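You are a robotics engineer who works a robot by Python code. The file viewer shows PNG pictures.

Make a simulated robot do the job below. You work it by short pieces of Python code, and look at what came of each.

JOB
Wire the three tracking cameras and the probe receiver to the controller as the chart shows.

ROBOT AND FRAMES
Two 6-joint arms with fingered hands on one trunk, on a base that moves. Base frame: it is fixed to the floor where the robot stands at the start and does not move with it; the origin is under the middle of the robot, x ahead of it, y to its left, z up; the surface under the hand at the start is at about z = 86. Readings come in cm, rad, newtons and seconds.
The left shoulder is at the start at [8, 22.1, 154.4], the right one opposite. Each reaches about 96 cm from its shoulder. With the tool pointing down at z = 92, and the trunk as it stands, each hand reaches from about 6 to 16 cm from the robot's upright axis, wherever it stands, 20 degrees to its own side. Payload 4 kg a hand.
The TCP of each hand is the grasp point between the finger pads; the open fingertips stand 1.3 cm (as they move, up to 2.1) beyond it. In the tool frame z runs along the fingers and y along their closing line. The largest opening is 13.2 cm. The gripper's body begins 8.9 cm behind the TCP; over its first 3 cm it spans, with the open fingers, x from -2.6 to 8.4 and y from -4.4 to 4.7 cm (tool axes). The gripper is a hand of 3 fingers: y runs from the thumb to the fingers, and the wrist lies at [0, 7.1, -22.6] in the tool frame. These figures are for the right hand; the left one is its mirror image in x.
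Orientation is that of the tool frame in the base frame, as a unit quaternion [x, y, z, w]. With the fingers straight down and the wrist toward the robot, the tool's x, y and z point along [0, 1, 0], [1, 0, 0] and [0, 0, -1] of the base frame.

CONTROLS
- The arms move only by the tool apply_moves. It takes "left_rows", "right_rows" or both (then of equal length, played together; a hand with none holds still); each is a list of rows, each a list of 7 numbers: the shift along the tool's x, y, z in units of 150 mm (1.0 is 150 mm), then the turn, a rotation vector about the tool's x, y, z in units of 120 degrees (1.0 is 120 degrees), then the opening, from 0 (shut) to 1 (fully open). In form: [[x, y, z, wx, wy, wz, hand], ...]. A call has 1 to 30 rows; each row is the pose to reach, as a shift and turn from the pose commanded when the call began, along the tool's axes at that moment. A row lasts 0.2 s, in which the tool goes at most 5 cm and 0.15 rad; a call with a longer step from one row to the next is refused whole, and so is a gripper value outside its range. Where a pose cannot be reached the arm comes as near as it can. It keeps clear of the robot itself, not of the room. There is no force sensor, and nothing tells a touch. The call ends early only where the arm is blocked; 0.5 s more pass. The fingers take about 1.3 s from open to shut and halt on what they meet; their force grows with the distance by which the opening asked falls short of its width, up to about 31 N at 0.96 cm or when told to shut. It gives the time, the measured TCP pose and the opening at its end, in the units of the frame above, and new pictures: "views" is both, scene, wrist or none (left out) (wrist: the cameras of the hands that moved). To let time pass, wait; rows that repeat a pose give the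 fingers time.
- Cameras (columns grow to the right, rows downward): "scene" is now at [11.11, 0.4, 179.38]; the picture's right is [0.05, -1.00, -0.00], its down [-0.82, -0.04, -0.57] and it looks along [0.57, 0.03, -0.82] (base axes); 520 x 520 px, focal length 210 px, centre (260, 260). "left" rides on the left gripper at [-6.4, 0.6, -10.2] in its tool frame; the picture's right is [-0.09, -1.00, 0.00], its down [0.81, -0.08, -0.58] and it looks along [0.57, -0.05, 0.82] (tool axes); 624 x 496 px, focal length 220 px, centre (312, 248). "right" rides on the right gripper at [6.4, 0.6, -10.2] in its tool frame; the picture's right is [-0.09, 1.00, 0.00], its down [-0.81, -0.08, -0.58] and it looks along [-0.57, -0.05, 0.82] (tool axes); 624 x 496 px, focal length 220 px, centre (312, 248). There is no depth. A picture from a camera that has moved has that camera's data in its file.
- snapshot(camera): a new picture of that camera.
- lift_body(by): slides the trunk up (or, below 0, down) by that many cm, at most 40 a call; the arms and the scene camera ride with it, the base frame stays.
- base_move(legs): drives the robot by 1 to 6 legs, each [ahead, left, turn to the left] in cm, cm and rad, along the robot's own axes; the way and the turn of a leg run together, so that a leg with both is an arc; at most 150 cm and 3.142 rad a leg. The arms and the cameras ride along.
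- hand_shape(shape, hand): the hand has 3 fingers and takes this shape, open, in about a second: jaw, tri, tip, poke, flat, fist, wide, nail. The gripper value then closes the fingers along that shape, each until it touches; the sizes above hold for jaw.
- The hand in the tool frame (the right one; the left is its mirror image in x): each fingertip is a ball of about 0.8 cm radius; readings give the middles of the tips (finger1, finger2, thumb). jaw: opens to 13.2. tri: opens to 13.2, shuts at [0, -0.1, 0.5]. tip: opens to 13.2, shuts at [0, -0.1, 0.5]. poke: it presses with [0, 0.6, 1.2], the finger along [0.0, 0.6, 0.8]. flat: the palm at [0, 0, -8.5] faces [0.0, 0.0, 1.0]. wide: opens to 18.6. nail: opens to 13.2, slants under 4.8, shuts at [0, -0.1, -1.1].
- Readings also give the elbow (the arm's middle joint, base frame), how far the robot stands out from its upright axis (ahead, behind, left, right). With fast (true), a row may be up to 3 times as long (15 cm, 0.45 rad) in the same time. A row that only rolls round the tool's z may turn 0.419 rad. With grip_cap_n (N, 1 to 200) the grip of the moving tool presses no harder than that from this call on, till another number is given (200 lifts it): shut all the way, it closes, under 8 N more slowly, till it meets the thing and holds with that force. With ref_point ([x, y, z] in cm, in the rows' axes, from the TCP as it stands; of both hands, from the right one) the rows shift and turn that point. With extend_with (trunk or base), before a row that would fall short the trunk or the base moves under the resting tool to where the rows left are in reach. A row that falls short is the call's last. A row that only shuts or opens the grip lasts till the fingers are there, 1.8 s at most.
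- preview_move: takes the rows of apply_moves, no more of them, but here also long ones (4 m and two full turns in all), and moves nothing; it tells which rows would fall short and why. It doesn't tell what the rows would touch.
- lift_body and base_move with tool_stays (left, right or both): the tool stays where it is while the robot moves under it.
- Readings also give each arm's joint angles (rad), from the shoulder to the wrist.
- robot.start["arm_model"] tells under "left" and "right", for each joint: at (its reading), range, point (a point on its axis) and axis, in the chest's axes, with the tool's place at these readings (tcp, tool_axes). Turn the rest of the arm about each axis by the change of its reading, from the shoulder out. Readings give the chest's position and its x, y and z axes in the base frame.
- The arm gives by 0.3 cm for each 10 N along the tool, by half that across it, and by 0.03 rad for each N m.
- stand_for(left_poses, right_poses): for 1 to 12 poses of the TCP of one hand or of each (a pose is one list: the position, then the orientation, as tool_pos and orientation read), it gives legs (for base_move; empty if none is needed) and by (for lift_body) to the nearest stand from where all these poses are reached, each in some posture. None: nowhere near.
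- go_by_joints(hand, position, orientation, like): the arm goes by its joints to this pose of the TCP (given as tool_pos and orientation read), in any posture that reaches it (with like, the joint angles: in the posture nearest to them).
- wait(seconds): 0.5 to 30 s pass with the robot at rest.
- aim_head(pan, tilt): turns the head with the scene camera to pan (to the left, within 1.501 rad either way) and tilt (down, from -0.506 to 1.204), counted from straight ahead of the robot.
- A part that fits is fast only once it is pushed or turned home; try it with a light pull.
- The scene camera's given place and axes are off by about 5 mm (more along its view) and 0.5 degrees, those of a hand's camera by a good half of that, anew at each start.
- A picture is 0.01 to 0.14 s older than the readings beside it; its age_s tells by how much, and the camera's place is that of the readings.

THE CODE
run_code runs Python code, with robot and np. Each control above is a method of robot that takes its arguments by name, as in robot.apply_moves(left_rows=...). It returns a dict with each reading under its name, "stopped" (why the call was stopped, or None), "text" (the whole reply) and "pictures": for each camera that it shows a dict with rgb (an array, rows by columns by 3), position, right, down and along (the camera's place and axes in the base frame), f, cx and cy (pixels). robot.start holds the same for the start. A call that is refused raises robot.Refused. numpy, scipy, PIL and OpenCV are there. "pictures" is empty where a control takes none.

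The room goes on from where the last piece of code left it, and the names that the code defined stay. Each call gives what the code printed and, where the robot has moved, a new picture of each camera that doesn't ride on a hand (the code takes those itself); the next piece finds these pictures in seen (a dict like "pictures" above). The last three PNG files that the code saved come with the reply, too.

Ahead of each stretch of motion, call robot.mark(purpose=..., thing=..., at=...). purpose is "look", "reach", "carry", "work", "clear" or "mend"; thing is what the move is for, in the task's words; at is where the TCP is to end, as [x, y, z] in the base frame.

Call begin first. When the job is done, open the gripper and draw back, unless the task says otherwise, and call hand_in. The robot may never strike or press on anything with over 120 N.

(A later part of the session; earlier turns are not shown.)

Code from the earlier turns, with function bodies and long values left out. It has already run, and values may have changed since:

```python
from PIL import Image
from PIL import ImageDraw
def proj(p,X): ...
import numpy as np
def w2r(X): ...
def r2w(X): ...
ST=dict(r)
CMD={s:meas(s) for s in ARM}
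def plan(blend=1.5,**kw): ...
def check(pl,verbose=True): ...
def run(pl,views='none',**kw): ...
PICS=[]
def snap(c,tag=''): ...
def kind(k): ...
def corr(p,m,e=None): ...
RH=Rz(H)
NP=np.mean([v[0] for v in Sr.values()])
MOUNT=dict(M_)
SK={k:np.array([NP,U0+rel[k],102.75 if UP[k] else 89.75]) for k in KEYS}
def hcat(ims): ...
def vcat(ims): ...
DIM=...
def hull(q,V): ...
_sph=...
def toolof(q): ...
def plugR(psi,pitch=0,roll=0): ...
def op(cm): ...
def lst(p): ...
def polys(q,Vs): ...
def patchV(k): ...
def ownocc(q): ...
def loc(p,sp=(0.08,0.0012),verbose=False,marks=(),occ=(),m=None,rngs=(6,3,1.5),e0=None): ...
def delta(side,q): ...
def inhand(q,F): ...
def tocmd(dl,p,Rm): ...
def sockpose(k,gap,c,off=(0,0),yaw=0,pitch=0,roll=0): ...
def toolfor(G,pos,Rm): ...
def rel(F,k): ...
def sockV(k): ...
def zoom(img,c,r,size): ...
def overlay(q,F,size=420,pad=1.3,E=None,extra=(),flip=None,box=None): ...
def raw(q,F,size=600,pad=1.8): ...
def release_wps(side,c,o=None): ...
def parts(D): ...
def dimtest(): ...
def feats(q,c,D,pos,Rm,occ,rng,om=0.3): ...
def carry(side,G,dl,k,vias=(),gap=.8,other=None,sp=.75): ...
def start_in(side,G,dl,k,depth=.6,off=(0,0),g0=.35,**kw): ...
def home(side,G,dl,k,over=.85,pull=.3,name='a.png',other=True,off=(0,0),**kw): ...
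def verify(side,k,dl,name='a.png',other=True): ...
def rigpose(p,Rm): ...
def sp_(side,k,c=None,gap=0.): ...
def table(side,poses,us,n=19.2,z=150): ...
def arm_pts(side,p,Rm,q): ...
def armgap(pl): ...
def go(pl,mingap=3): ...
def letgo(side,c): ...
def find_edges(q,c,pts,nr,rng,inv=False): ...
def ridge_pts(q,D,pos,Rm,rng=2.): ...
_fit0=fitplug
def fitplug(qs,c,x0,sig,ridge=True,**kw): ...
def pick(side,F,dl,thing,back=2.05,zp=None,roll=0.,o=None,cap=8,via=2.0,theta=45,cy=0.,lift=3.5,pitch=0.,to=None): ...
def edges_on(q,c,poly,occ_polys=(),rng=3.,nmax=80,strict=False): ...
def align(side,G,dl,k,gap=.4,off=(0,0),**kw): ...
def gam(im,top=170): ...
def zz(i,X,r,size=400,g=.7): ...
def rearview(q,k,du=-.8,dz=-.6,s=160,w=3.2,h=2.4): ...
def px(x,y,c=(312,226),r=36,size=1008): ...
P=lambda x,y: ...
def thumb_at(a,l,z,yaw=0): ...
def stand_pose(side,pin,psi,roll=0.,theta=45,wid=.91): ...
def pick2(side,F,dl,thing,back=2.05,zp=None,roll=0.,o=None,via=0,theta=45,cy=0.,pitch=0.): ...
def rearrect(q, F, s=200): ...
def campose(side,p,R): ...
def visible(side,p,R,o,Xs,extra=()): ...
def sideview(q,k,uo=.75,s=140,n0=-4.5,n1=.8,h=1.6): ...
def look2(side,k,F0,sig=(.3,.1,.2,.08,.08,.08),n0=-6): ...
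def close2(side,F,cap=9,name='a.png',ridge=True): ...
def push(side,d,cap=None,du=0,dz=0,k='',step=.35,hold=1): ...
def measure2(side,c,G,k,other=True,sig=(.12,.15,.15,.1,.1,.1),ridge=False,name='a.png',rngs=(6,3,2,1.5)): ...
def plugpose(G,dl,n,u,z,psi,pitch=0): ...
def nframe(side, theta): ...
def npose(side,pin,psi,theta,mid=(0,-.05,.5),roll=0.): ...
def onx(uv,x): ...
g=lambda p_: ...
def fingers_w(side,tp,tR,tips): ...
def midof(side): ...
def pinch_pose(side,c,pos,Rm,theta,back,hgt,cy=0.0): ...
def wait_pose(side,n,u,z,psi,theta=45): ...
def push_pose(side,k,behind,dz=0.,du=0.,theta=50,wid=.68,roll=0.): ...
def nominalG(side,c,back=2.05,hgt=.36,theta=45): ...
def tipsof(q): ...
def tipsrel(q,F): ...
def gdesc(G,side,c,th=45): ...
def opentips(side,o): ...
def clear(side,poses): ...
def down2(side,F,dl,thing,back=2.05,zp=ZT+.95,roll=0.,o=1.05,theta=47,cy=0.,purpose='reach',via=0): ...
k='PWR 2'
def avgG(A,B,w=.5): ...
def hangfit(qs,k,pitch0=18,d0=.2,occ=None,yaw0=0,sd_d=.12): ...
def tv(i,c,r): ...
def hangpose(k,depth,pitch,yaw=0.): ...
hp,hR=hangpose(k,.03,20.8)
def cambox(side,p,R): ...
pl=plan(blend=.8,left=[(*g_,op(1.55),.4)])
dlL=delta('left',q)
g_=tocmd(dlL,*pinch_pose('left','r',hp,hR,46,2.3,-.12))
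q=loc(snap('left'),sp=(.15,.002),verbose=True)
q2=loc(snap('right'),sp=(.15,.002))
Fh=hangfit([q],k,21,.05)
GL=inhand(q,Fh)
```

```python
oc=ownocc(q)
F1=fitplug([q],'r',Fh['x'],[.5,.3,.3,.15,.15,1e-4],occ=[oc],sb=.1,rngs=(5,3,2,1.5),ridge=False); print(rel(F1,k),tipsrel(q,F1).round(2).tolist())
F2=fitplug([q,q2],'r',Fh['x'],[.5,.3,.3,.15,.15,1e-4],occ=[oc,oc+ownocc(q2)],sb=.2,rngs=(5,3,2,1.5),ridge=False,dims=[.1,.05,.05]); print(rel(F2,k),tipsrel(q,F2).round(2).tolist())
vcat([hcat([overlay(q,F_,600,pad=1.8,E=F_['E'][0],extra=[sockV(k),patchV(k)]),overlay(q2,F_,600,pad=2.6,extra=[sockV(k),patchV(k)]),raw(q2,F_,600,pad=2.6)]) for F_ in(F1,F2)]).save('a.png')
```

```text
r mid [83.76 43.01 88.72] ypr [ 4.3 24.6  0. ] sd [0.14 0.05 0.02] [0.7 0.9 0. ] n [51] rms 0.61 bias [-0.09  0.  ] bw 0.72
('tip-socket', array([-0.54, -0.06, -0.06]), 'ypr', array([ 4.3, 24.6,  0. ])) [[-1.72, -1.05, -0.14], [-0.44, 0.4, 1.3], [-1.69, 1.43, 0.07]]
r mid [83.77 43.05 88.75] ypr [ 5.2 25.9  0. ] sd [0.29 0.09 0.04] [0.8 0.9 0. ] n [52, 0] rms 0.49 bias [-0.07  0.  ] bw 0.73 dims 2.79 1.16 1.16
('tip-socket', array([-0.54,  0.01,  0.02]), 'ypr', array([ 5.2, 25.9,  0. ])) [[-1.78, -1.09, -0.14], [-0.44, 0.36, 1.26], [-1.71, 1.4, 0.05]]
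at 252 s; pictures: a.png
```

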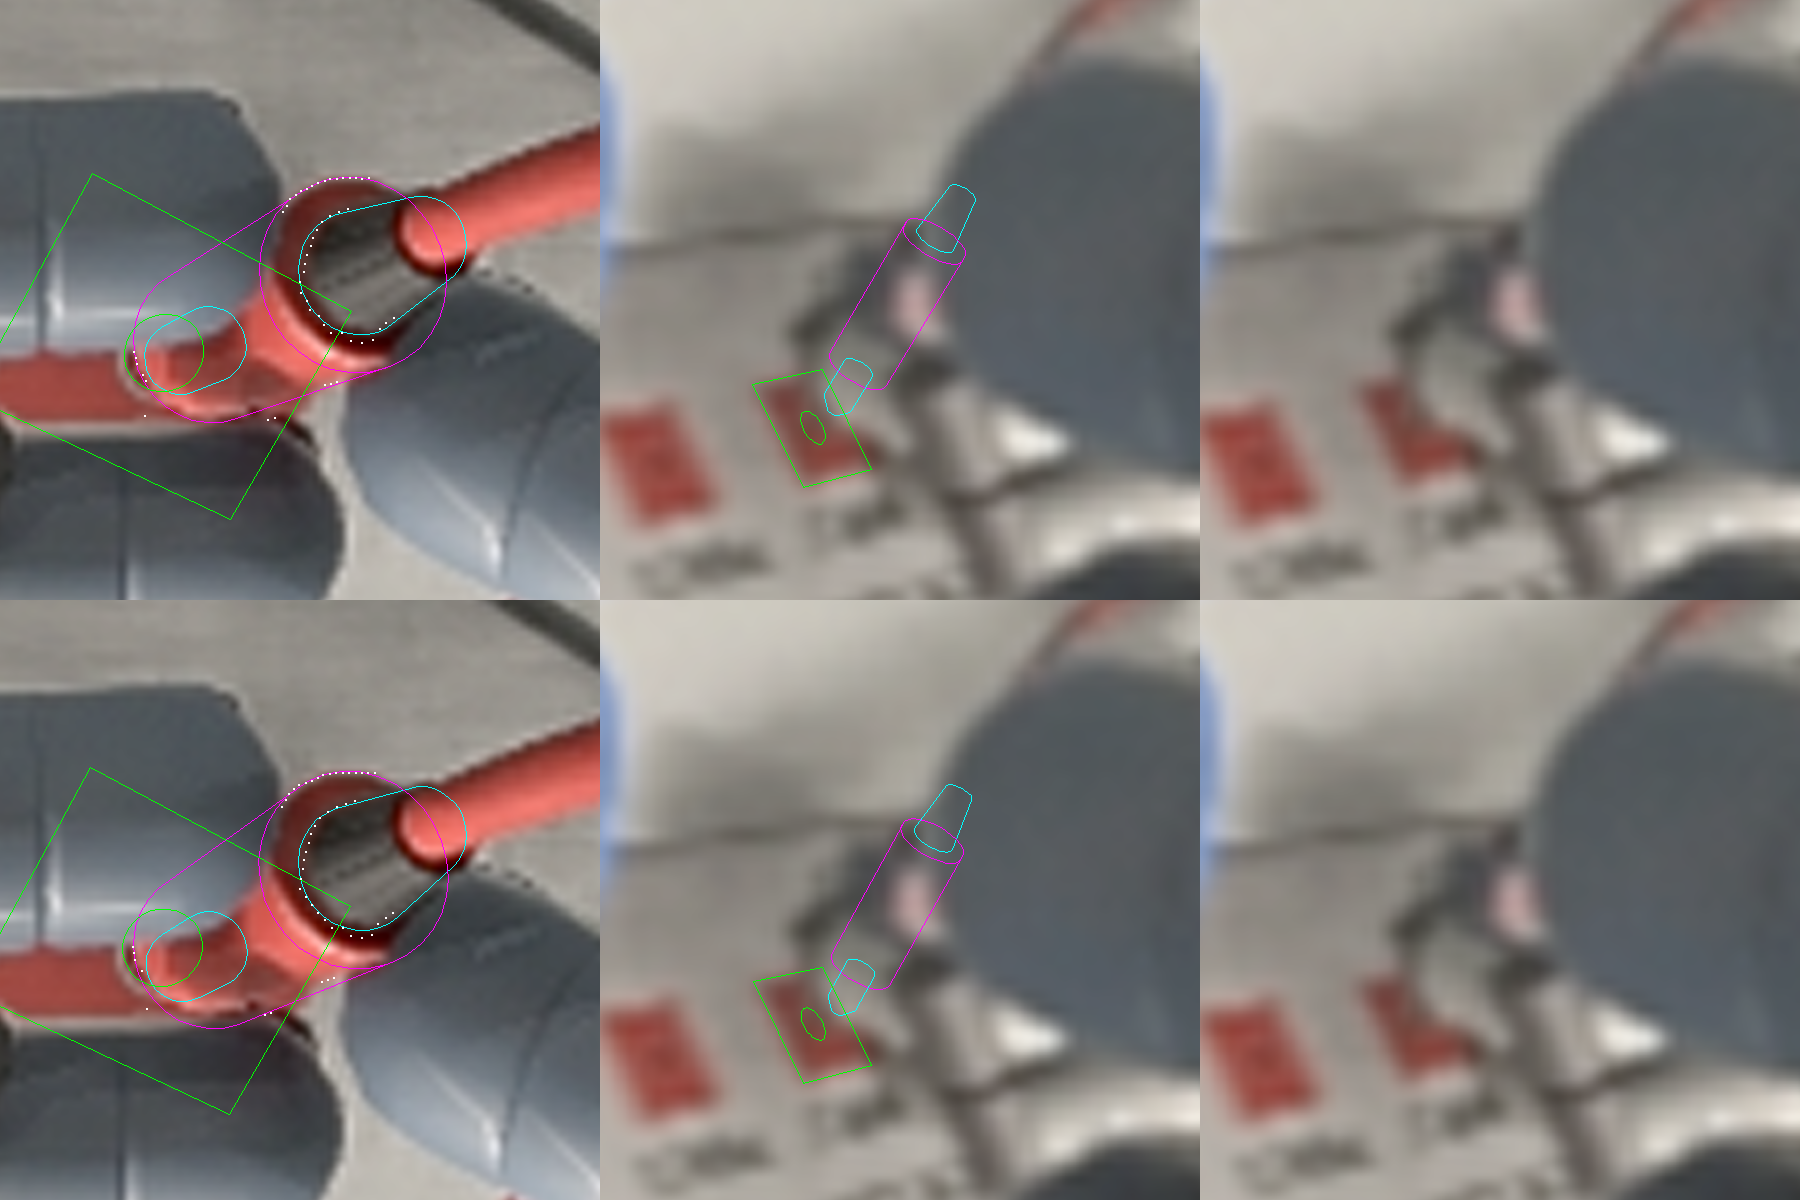

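```python
dlL=delta('left',q); hp,hR=hangpose(k,.05,23.3,2.); GL=inhand(q,dict(pos=hp,R=hR)); print(*gdesc(GL,'left','r'))
rows=[]
for t in np.linspace(0,1,8)[1:]:
    rows.append((*tocmd(dlL,*toolfor(GL,*hangpose(k,.05+.12*t,23.3*(1-t),2.*(1-t)))),0.))
robot.mark(purpose='work',thing='red power plug into PWR 2',at=lst(rows[-1][0]))
print(check({'left':rows})); run({'left':rows})
F,G4,d4,qs=measure2('left','r',GL,k,other=True); print('lag',w2r(d4[0]-dlL[0]).round(2))
```

```text
front face from pinch [ 2.28 -0.01 -0.03] yaw,pitch,roll [2.1 1.4 0.8]
left rows 7 min margin [1.55 1.27 1.19 1.91 0.63 2.51] max step 0.11 end q [-0.27  0.22  0.    1.29 -0.7  -1.37 -0.49]
True
left t 253.7 rig [84.1  43.68 89.64] err [-0.23  0.03 -0.02] rot [-0.2  -0.06 -0.06] open 0.17
loc left 181 4 pts 97 e [ 0.1   0.01 -0.03] [ 0.04  0.01 -0.1 ] sd [0.017 0.02  0.019] bias 0.38 rms 0.22
loc right 182 9 pts 231 e [0.05 0.09 0.07] [0.   0.05 0.03] sd [0.022 0.024 0.041] bias -0.11 rms 0.19
r mid [84.17 43.3  89.64] ypr [ 0.3  3.7 -0.3] sd [0.1  0.03 0.03] [0.7 0.7 0. ] n [52, 0] rms 0.43 bias [0.03 0.  ] bw 0.75
tip-socket [0.08 0.09 0.04] ypr [ 0.3  3.7 -0.3]
front face from pinch [2.18 0.03 0.01] yaw,pitch,roll [2.4 5.1 0.8] tips rel [[-2.11, -1.43, 0.11], [-0.94, 0.32, 1.49], [-2.1, 1.21, 0.23]]
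true-cmd [-0.04 -0.01 -0.07] [-0.01 -0.04 -0.23] tips [[-1.28, 1.28, -0.98], [1.1, 0.53, -1.28], [-0.01, -0.98, -1.16]]
lag [ 0.02  0.05 -0.06]
at 254 s; pictures: scene, a.png
```

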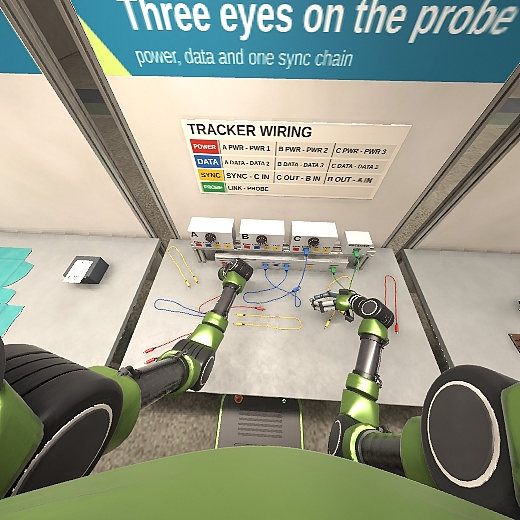

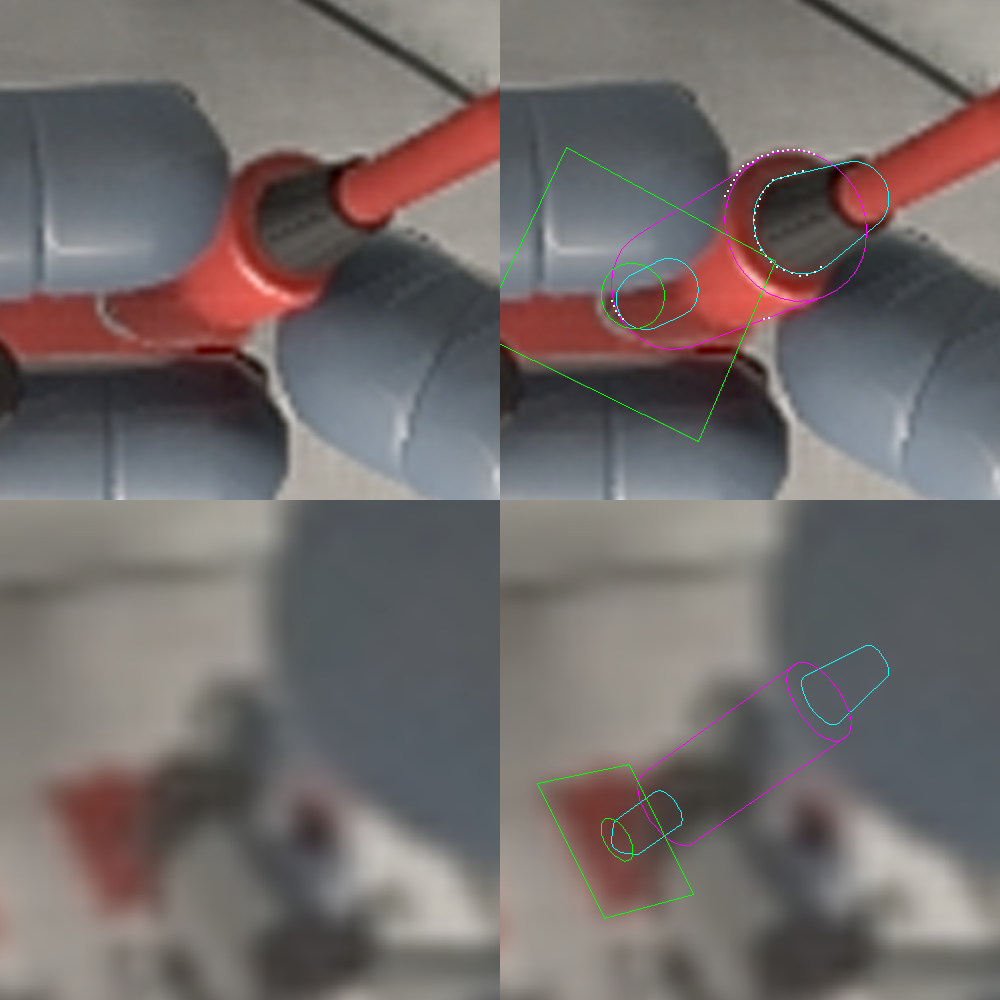

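```python
push('left',.6,cap=14,dz=.17,k=k,step=.2)
F,G5,d5,qs=measure2('left','r',G4,k,other=False); print('lag',w2r(d5[0]-dlL[0]).round(2),ST['left_opening'])
hcat([raw(qs[0],F,700,pad=1.8),overlay(qs[0],F,700,pad=1.8,E=F['E'][0],extra=[sockV(k),patchV(k)])]).save('a.png')
```

```text
left t 254.6 rig [84.63 43.59 89.83] err [-0.3  -0.06  0.  ] rot [-0.01 -0.03 -0.23] open 0.19
loc left 183 4 pts 87 e [-0.02 -0.   -0.11] [0.05 0.06 0.02] sd [0.012 0.013 0.02 ] bias 0.38 rms 0.2
r mid [84.47 43.26 89.89] ypr [ 1.8  0.6 -0.3] sd [0.1  0.07 0.08] [2.6 2.7 0. ] n [40] rms 0.81 bias [0.1 0. ] bw 0.74
tip-socket [0.39 0.11 0.17] ypr [ 1.8  0.6 -0.3]
front face from pinch [ 2.1   0.04 -0.01] yaw,pitch,roll [3.9 2.2 0.8] tips rel [[-2.07, -1.19, 0.05], [-1.08, 0.57, 1.51], [-2.07, 1.02, 0.37]]
true-cmd [-0.25 -0.03 -0.05] [ 0.02  0.18 -0.21] tips [[-1.17, 1.11, -1.0], [1.14, 0.29, -1.43], [-0.01, -0.73, -1.37]]
lag [-0.2   0.03 -0.04] 0.19
at 255 s; pictures: scene, a.png
```

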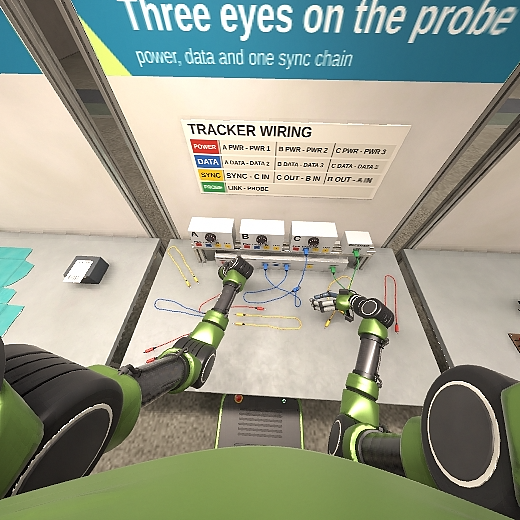

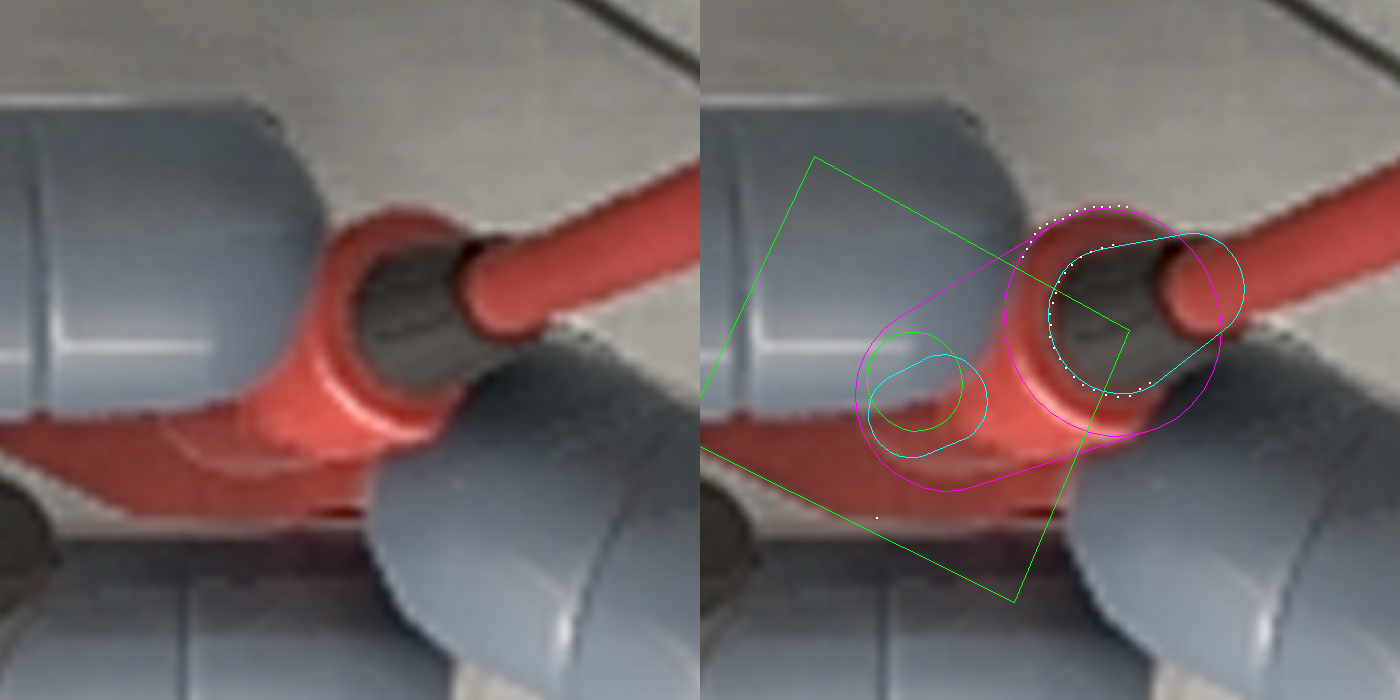

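```python
push('left',.95,k=k,step=.25)
F,G6,d6,qs=measure2('left','r',G5,k,other=True); print('lag',w2r(d6[0]-dlL[0]).round(2),ST['left_opening'])
Fs=hangfit(qs[:1],k,0,.9,sd_d=.3); print(tipsrel(qs[0],Fs).round(2).tolist())
hcat([raw(qs[0],Fs,700,pad=1.8),overlay(qs[0],Fs,700,pad=1.8,E=Fs['E'][0],extra=[sockV(k),patchV(k)])]).save('b.png')
```

```text
left t 256.0 rig [85.11 43.53 89.9 ] err [-0.77 -0.12  0.07] rot [ 0.05  0.15 -0.22] open 0.23
loc left 184 4 pts 81 e [-0.03  0.05 -0.01] [ 0.    0.16 -0.02] sd [0.014 0.013 0.025] bias 0.36 rms 0.24
loc right 185 9 pts 231 e [0.04 0.24 0.07] [-0.05  0.04  0.  ] sd [0.022 0.025 0.041] bias -0.11 rms 0.21
r mid [84.8  43.42 90.04] ypr [ 7.5  3.8 -0.2] sd [0.1  0.03 0.03] [0.4 0.5 0. ] n [47, 0] rms 0.32 bias [0.27 0.  ] bw 0.73
tip-socket [0.69 0.5  0.44] ypr [ 7.5  3.8 -0.2]
front face from pinch [1.9  0.32 0.19] yaw,pitch,roll [9.7 5.5 0.6] tips rel [[-2.13, -1.31, -0.03], [-0.84, 0.51, 1.45], [-1.86, 1.07, 0.19]]
true-cmd [-0.7  -0.02 -0.03] [ 0.12  0.19 -0.25] tips [[-1.25, 1.11, -1.06], [1.21, 0.17, -1.54], [-0.04, -0.91, -1.37]]
lag [-0.65  0.03 -0.02] 0.23
r mid [84.75 43.22 89.87] ypr [ 0.1 -3.8 -0. ] sd [0.13 0.03 0.04] [1.  0.9 0. ] n [43] rms 0.15 bias [-0.08  0.  ] bw 0.74
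('tip-socket', array([ 0.67,  0.  , -0.04]), 'ypr', array([ 0.1, -3.8, -0. ]))
[[-1.91, -1.2, 0.06], [-1.07, 0.77, 1.67], [-1.98, 1.2, 0.29]]
at 256 s; pictures: scene, a.png, b.png
```

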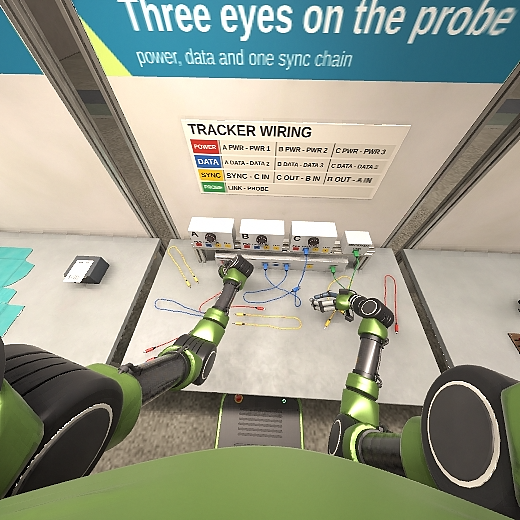

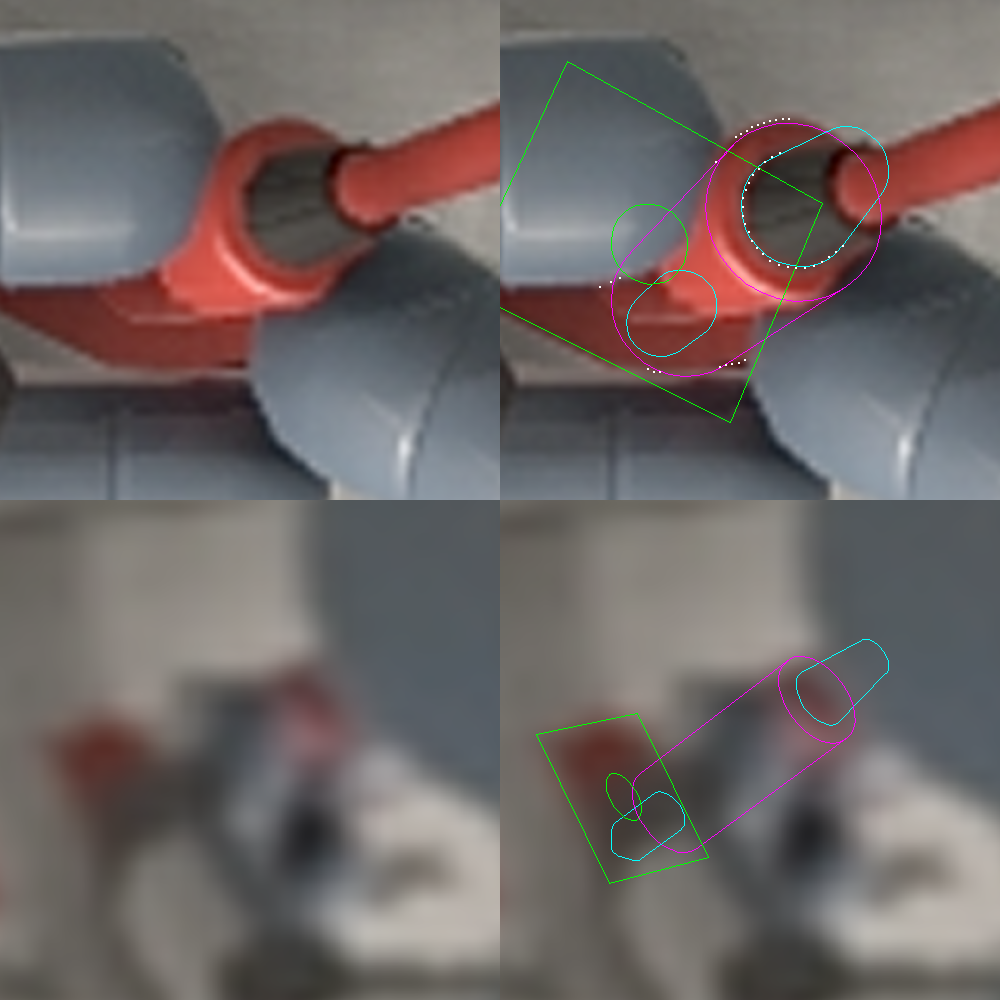

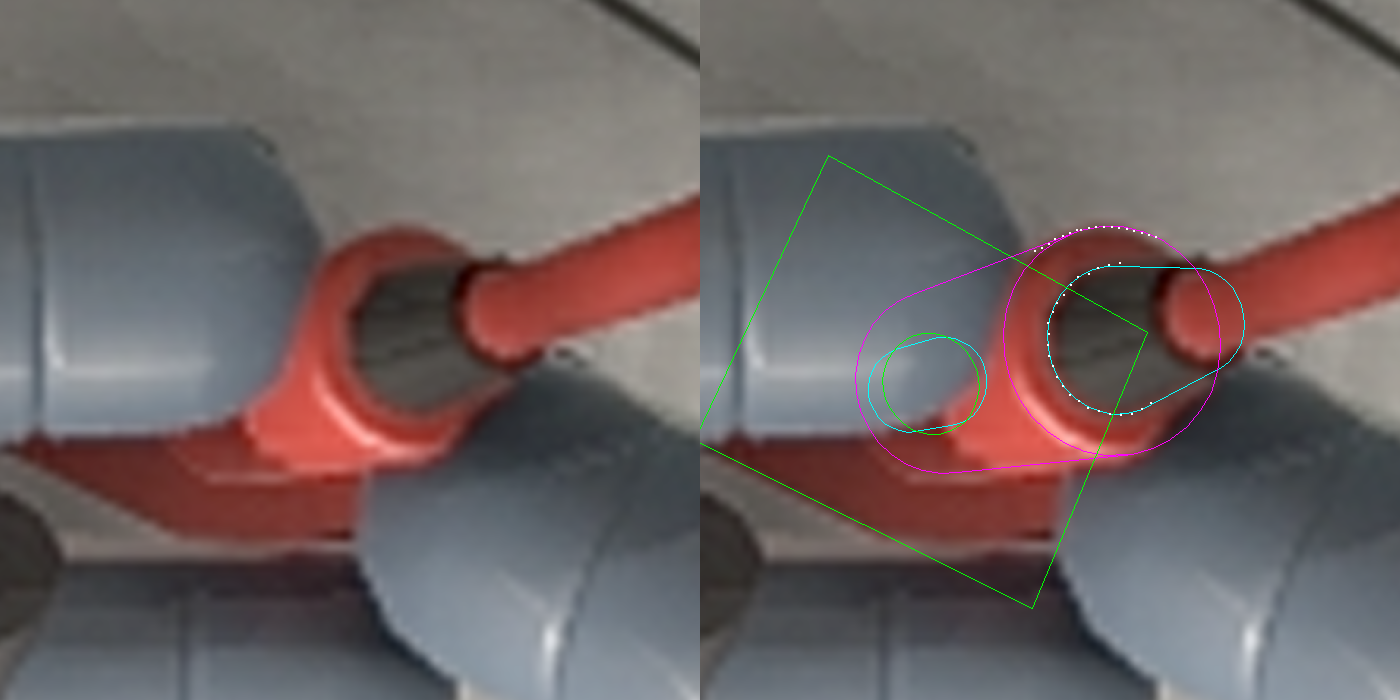

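```python
push('left',-.9,dz=-.12,k=k,step=.3)
q=loc(snap('left'),sp=(.15,.002)); d7=delta('left',q); print('lag',w2r(d7[0]-dlL[0]).round(2),ST['left_fingertips'])
Fs2=hangfit([q],k,0,.9,sd_d=.3); print(tipsrel(q,Fs2).round(2).tolist())
q2=loc(snap('right'),sp=(.15,.002)); Fi=dict(Fs2); Fi['pos'],Fi['R']=sockpose(k,-.95,'r')
vcat([hcat([raw(q,Fi,600,pad=1.8),overlay(q,Fi,600,pad=1.8,extra=[sockV(k),patchV(k)])]),hcat([raw(q2,Fi,600,pad=1.8),overlay(q2,Fi,600,pad=1.8,extra=[sockV(k),patchV(k)])])]).save('a.png')
```

```text
left t 257.6 rig [84.95 43.73 89.75] err [-0.02  0.08  0.04] rot [-0.25 -0.1  -0.21] open 0.15
lag [ 0.08  0.1  -0.02] [[-1.2, 1.06, -0.95], [1.19, 0.2, -1.39], [-0.01, -0.88, -1.29]]
r mid [84.65 43.23 89.76] ypr [-0.4 -0.3  0. ] sd [0.13 0.03 0.03] [0.9 1.  0. ] n [40] rms 0.2 bias [-0.06  0.  ] bw 0.72
('tip-socket', array([ 0.57, -0.01, -0.01]), 'ypr', array([-0.4, -0.3,  0. ]))
[[-1.87, -1.08, 0.01], [-0.95, 0.79, 1.53], [-1.96, 1.23, 0.28]]
at 258 s; pictures: scene, a.png
```

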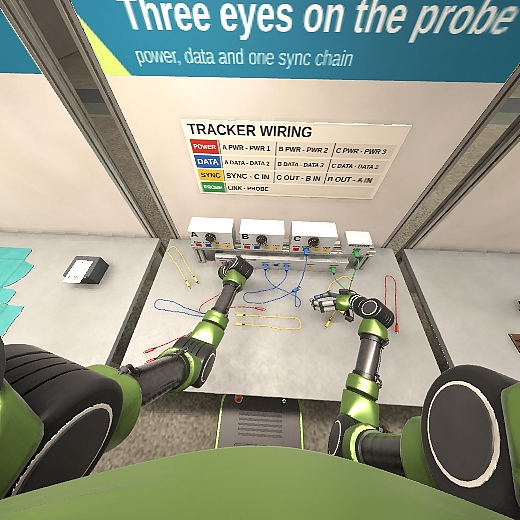

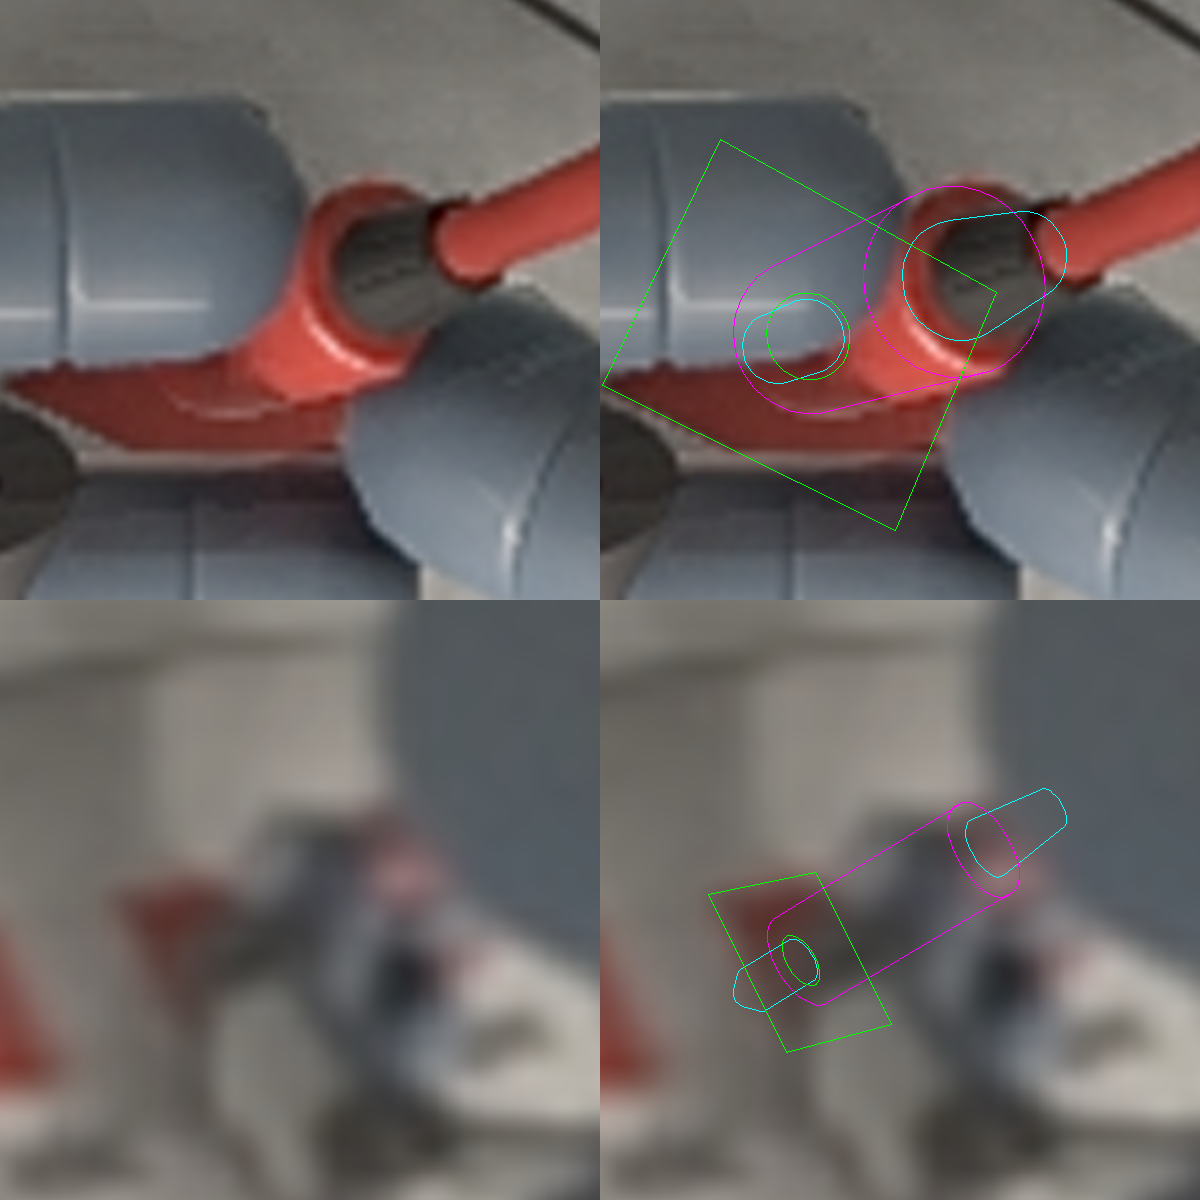

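```python
qq=qs[0]; V=ownocc(qq); print([round(float((v@RH)[:,0].max()),2) for v in V],NP)
V=ownocc(q); print([round(float((v@RH)[:,0].max()),2) for v in V])
im=zoom((255*(qs[1]['rgb']/255.)**.7).astype(np.uint8),proj(qs[1],r2w(SK[k]+[-2,0,1.5])[None])[0],28,900); c=proj(qs[1],r2w(SK[k]+[-2,0,1.5])[None])[0]; im2=im.copy(); d=ImageDraw.Draw(im2)
for o_ in polys(qs[1],ownocc(qq)): h=[tuple(v) for v in (o_-c)*450/28+450]; d.line(h+h[:1],fill=(255,0,255))
hcat([im,im2]).save('a.png'); Image.fromarray(qq['rgb']).resize((1248,992)).save('b.png')
```

```text
[85.32, 85.34, 83.78, 86.26, 86.28, 84.73, 85.08, 83.62, 81.36] 86.41611092375877
[85.24, 85.26, 83.7, 86.18, 86.2, 84.65, 84.98, 83.51, 81.25]
at 258 s; pictures: a.png, b.png
```

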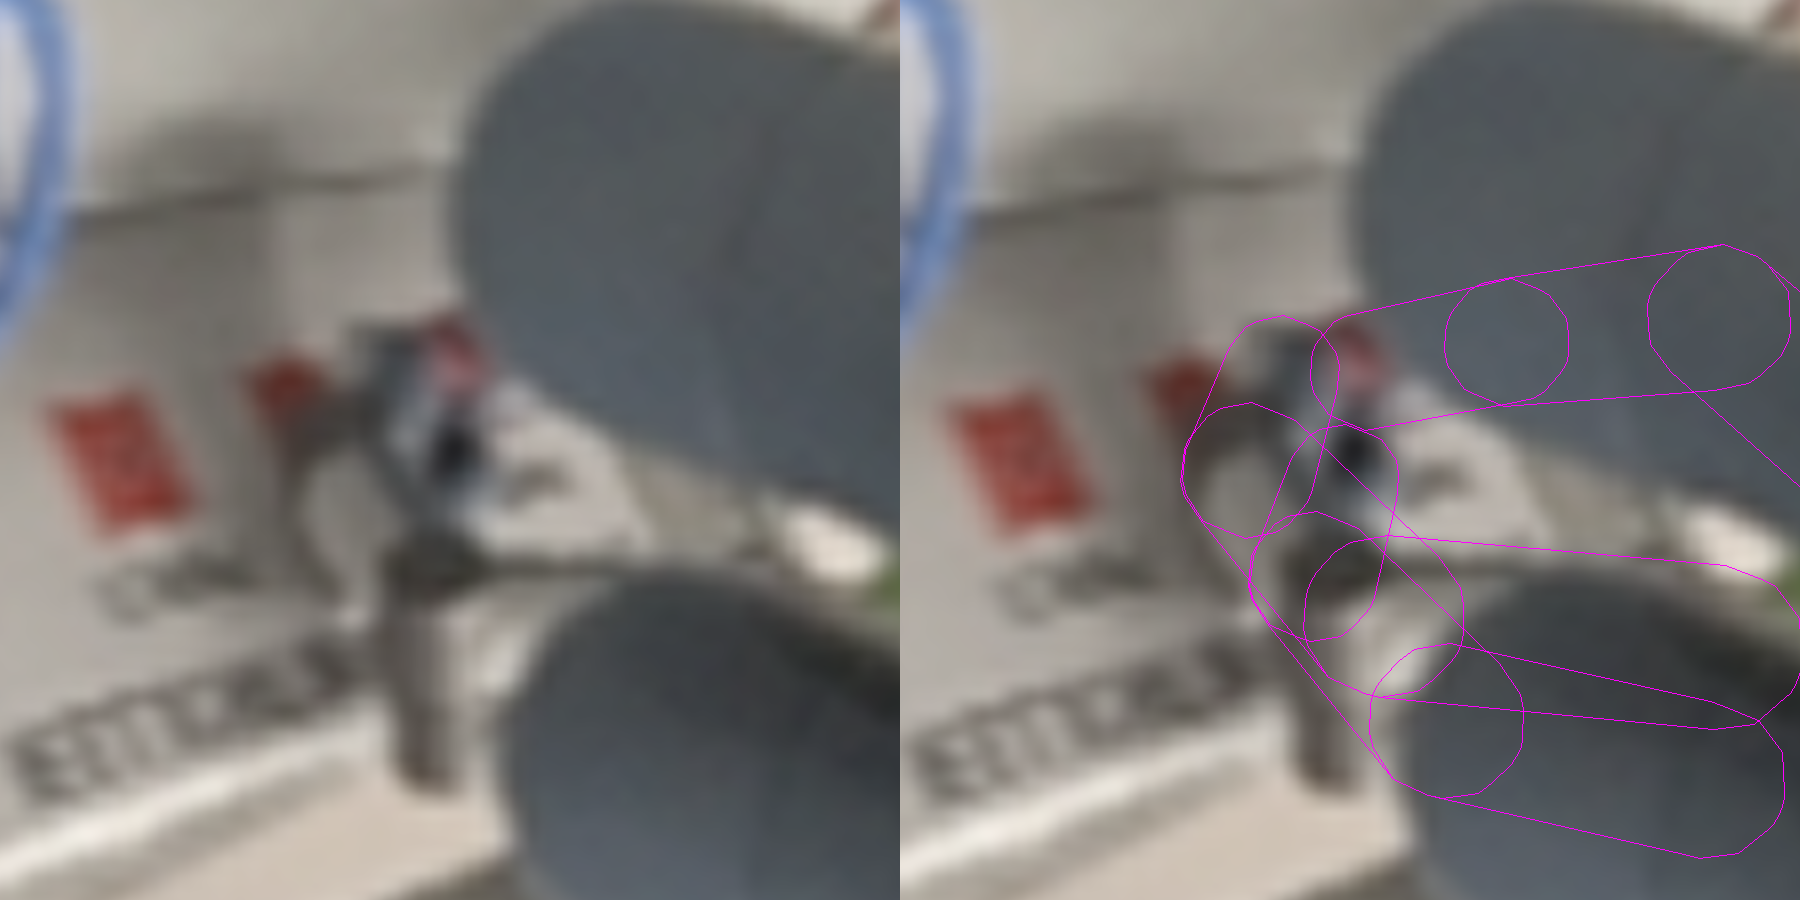

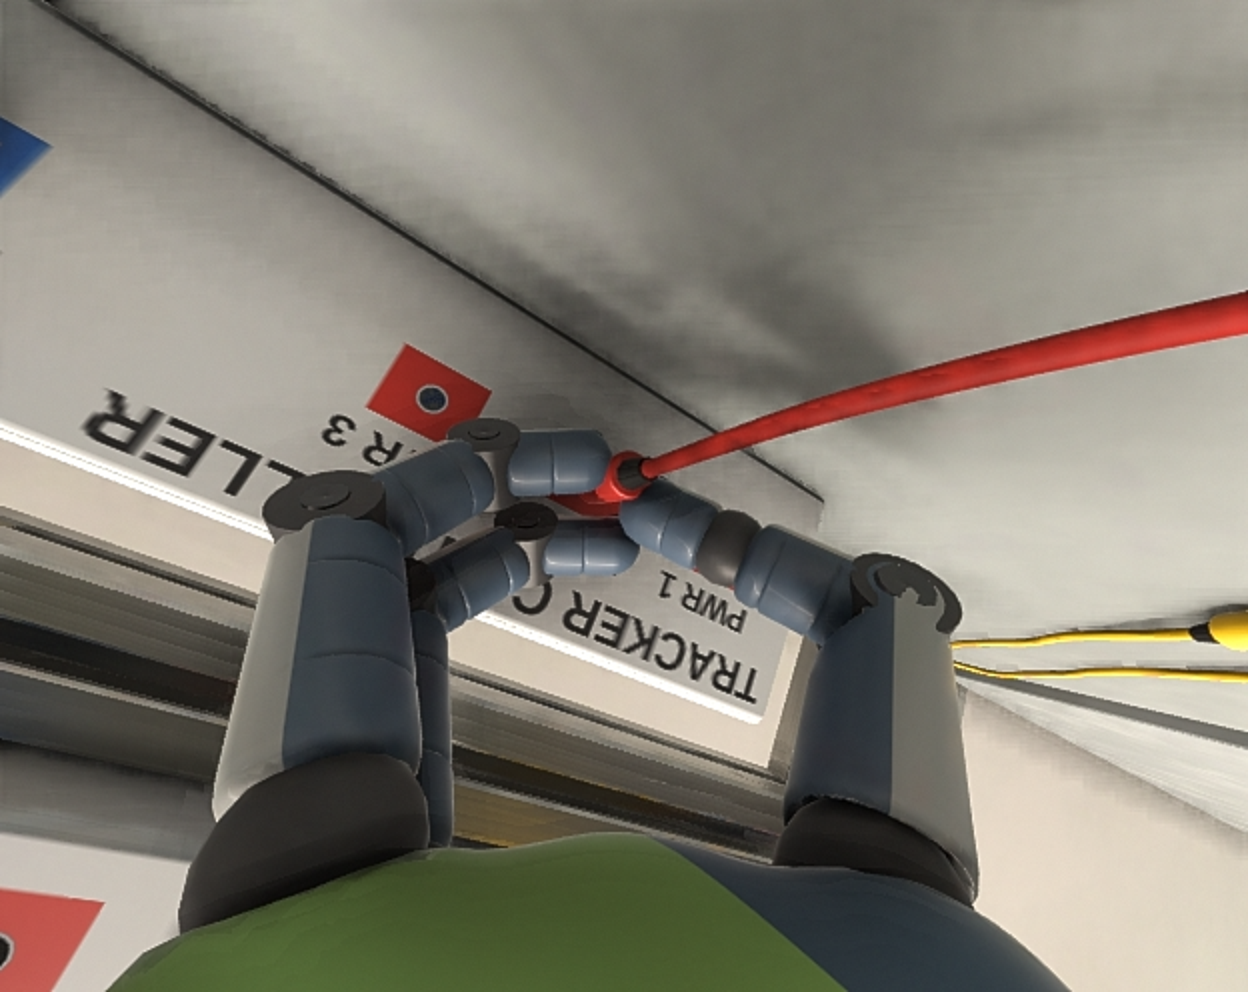

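```python
p0,R0=CMD['left']; dlL=(r2w([0,0,-.05]),delta('left',q)[1])
g_=tocmd(dlL,*push_pose('left',k,3.75,dz=-.2,du=.05,theta=50))
robot.mark(purpose='mend',thing='red power plug in PWR 2: grip its rear end',at=lst(g_[0]))
run({'left':[(p0,R0,op(1.1))]+plan(blend=.6,left=[(*g_,op(1.1),.2)])['left'][0:0]})
run(plan(blend=.6,left=[(*g_,op(1.1),.25)]))
q=loc(snap('left'),sp=(.15,.002),verbose=True); q2=loc(snap('right'),sp=(.15,.002)); print('true-cmd',w2r(delta('left',q)[0]).round(2))
Fh=hangfit([q,q2],k,4,.57,occ=[ownocc(q),ownocc(q)+ownocc(q2)],sd_d=.25); print(tipsrel(q,Fh).round(2).tolist())
vcat([hcat([raw(q_,Fh,600,pad=1.8),overlay(q_,Fh,600,pad=1.8,E=E,extra=[sockV(k),patchV(k)])]) for q_,E in zip((q,q2),Fh['E'])]).save('a.png')
```

```text
left t 259.4 rig [84.84 43.74 89.63] err [-0.14  0.09 -0.08] rot [-0.16 -0.16 -0.05] open 1.1
left t 261.0 rig [83.52 43.69 89.43] err [-0.04  0.03 -0.06] rot [ 0.28 -0.01  0.04] open 1.1
loc left 188 4 pts 114 e [0.01 0.01 0.01] [-0.03  0.13 -0.03] sd [0.008 0.015 0.012] bias 0.21 rms 0.11
true-cmd [ 0.07  0.01 -0.01]
r mid [84.62 43.21 89.74] ypr [ 0.4  2.4 -0. ] sd [0.11 0.03 0.02] [0.9 0.5 0. ] n [63, 1] rms 0.35 bias [0.01 0.  ] bw 0.74
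('tip-socket', array([0.54, 0.  , 0.09]), 'ypr', array([ 0.4,  2.4, -0. ]))
[[-2.91, -1.49, 0.08], [-1.8, -0.03, 1.63], [-3.6, 1.6, -0.29]]
at 261 s; pictures: scene, a.png
```

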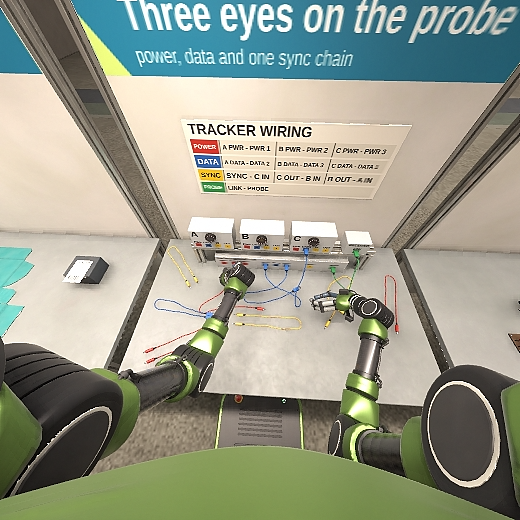

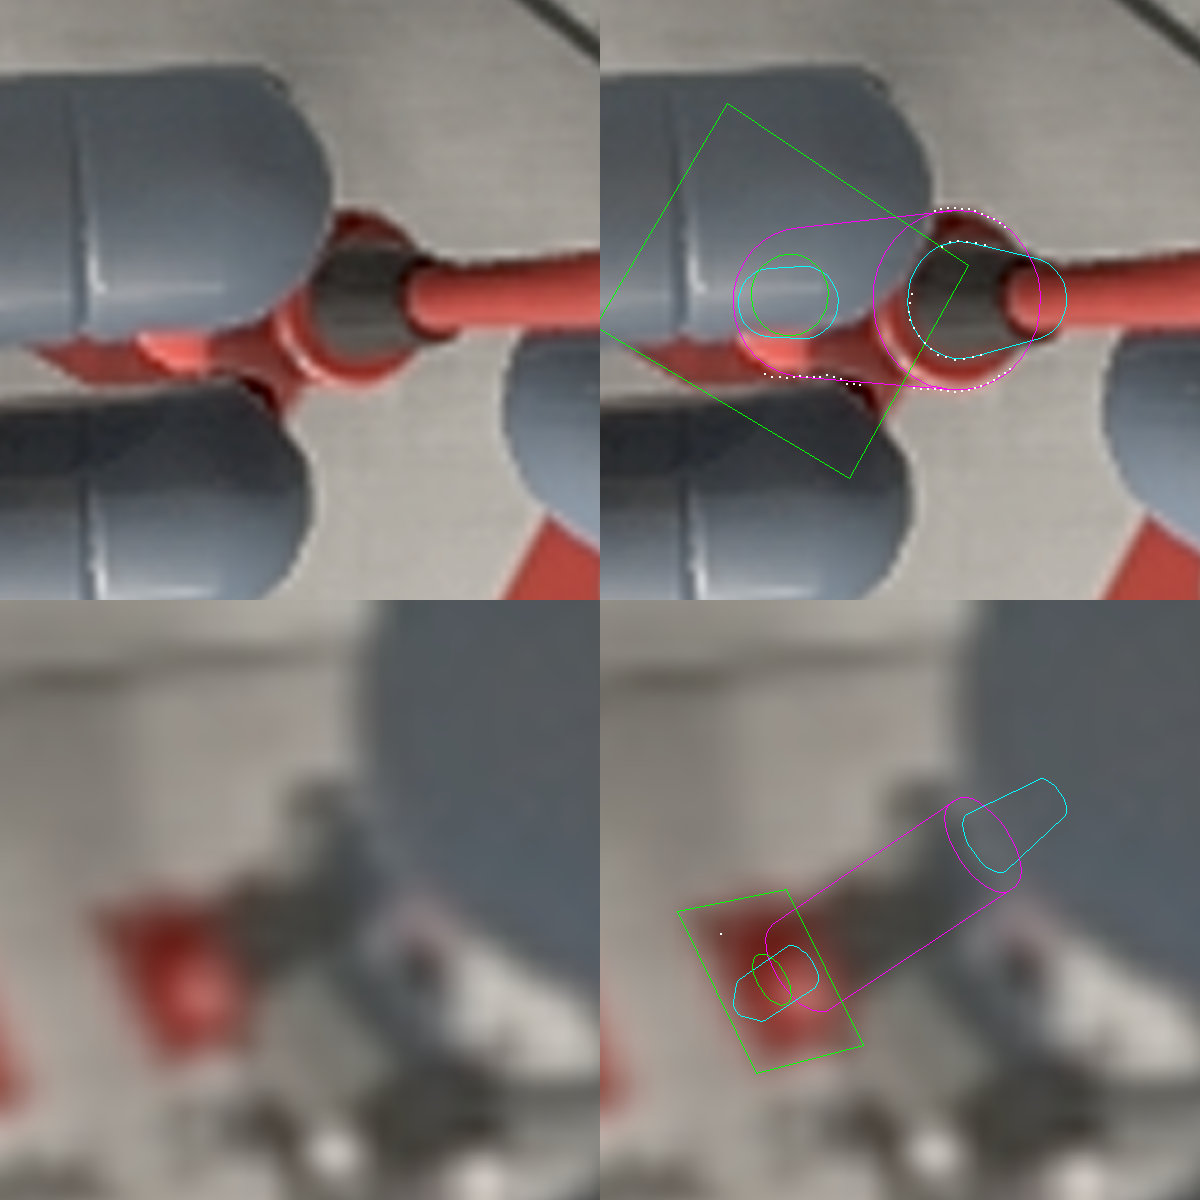

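```python
p0,R0=CMD['left']; p1=p0+r2w([-.15,0,.1]); run({'left':[(p1,R0,op(.7)),(p1,R0,0.)]},grip_cap_n=14); print(ST['left_fingertips'])
push('left',1.2,k=k,step=.3)
q=loc(snap('left'),sp=(.15,.002),verbose=True); q2=loc(snap('right'),sp=(.15,.002)); print('true-cmd',w2r(delta('left',q)[0]).round(2),ST['left_fingertips'])
Fi=dict(Fh); Fi['pos'],Fi['R']=sockpose(k,-.95,'r'); print(tipsrel(q,Fi).round(2).tolist())
vcat([hcat([raw(q_,Fi,600,pad=1.8),overlay(q_,Fi,600,pad=1.8,extra=[sockV(k),patchV(k)])]) for q_ in (q,q2)]).save('a.png')
```

```text
left t 262.7 rig [83.28 43.7  89.62] err [-0.13  0.04  0.03] rot [ 0.14  0.04 -0.02] open 0.0
[[-1.17, 0.99, -1.13], [1.23, 0.33, -1.1], [0.0, -0.47, -1.17]]
left t 264.1 rig [83.81 43.75 89.54] err [-0.8   0.1  -0.05] rot [ 0.12  0.46 -0.07] open 0.0
loc left 190 3 pts 97 e [ 0.04  0.02 -0.16] [ 0.04 -0.04 -0.03] sd [0.014 0.019 0.021] bias 0.26 rms 0.15
true-cmd [-0.75  0.12 -0.19] [[-1.23, 0.71, -1.39], [1.23, 0.23, -1.17], [-0.02, -0.51, -1.47]]
[[-3.71, -0.83, -0.12], [-2.48, 0.98, 1.12], [-3.59, 0.91, 0.12]]
at 264 s; pictures: scene, a.png
```

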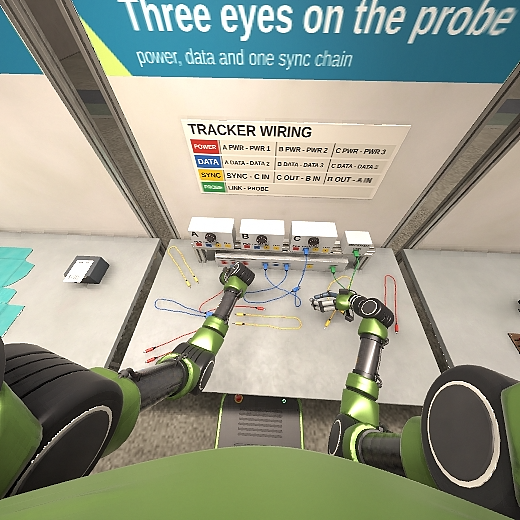

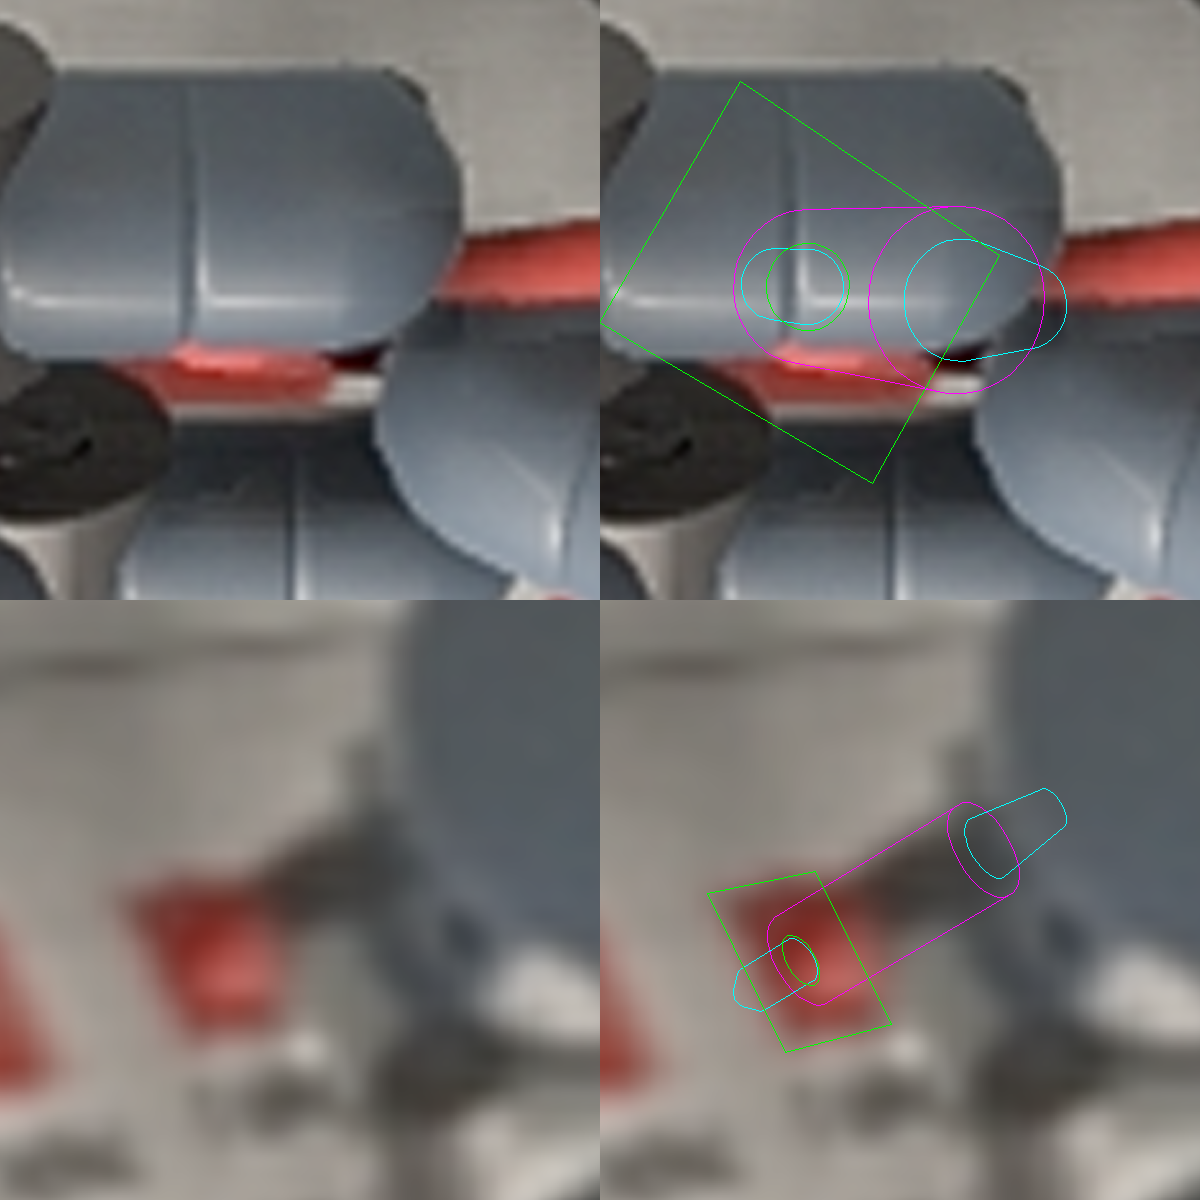

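```python
push('left',.3,dz=.3,du=-.05,k=k,step=.1)
q=loc(snap('left'),sp=(.15,.002),verbose=True); q2=loc(snap('right'),sp=(.15,.002)); print('true-cmd',w2r(delta('left',q)[0]).round(2),ST['left_fingertips'])
print(tipsrel(q,Fi).round(2).tolist())
vcat([hcat([raw(q_,Fi,600,pad=1.8),overlay(q_,Fi,600,pad=1.8,extra=[sockV(k),patchV(k)])]) for q_ in (q,q2)]).save('a.png')
```

```text
left t 265.0 rig [83.9  43.77 89.72] err [-1.01  0.16 -0.17] rot [ 0.27  0.78 -0.14] open 0.0
loc left 192 3 pts 88 e [ 0.11 -0.01  0.01] [ 0.15  0.04 -0.01] sd [0.012 0.016 0.016] bias 0.31 rms 0.18
true-cmd [-0.99  0.12 -0.3 ] [[-1.23, 0.71, -1.39], [1.18, 0.11, -1.19], [-0.04, -0.48, -1.53]]
[[-3.65, -0.87, 0.07], [-2.5, 1.0, 1.25], [-3.57, 0.82, 0.36]]
at 265 s; pictures: scene, a.png
```

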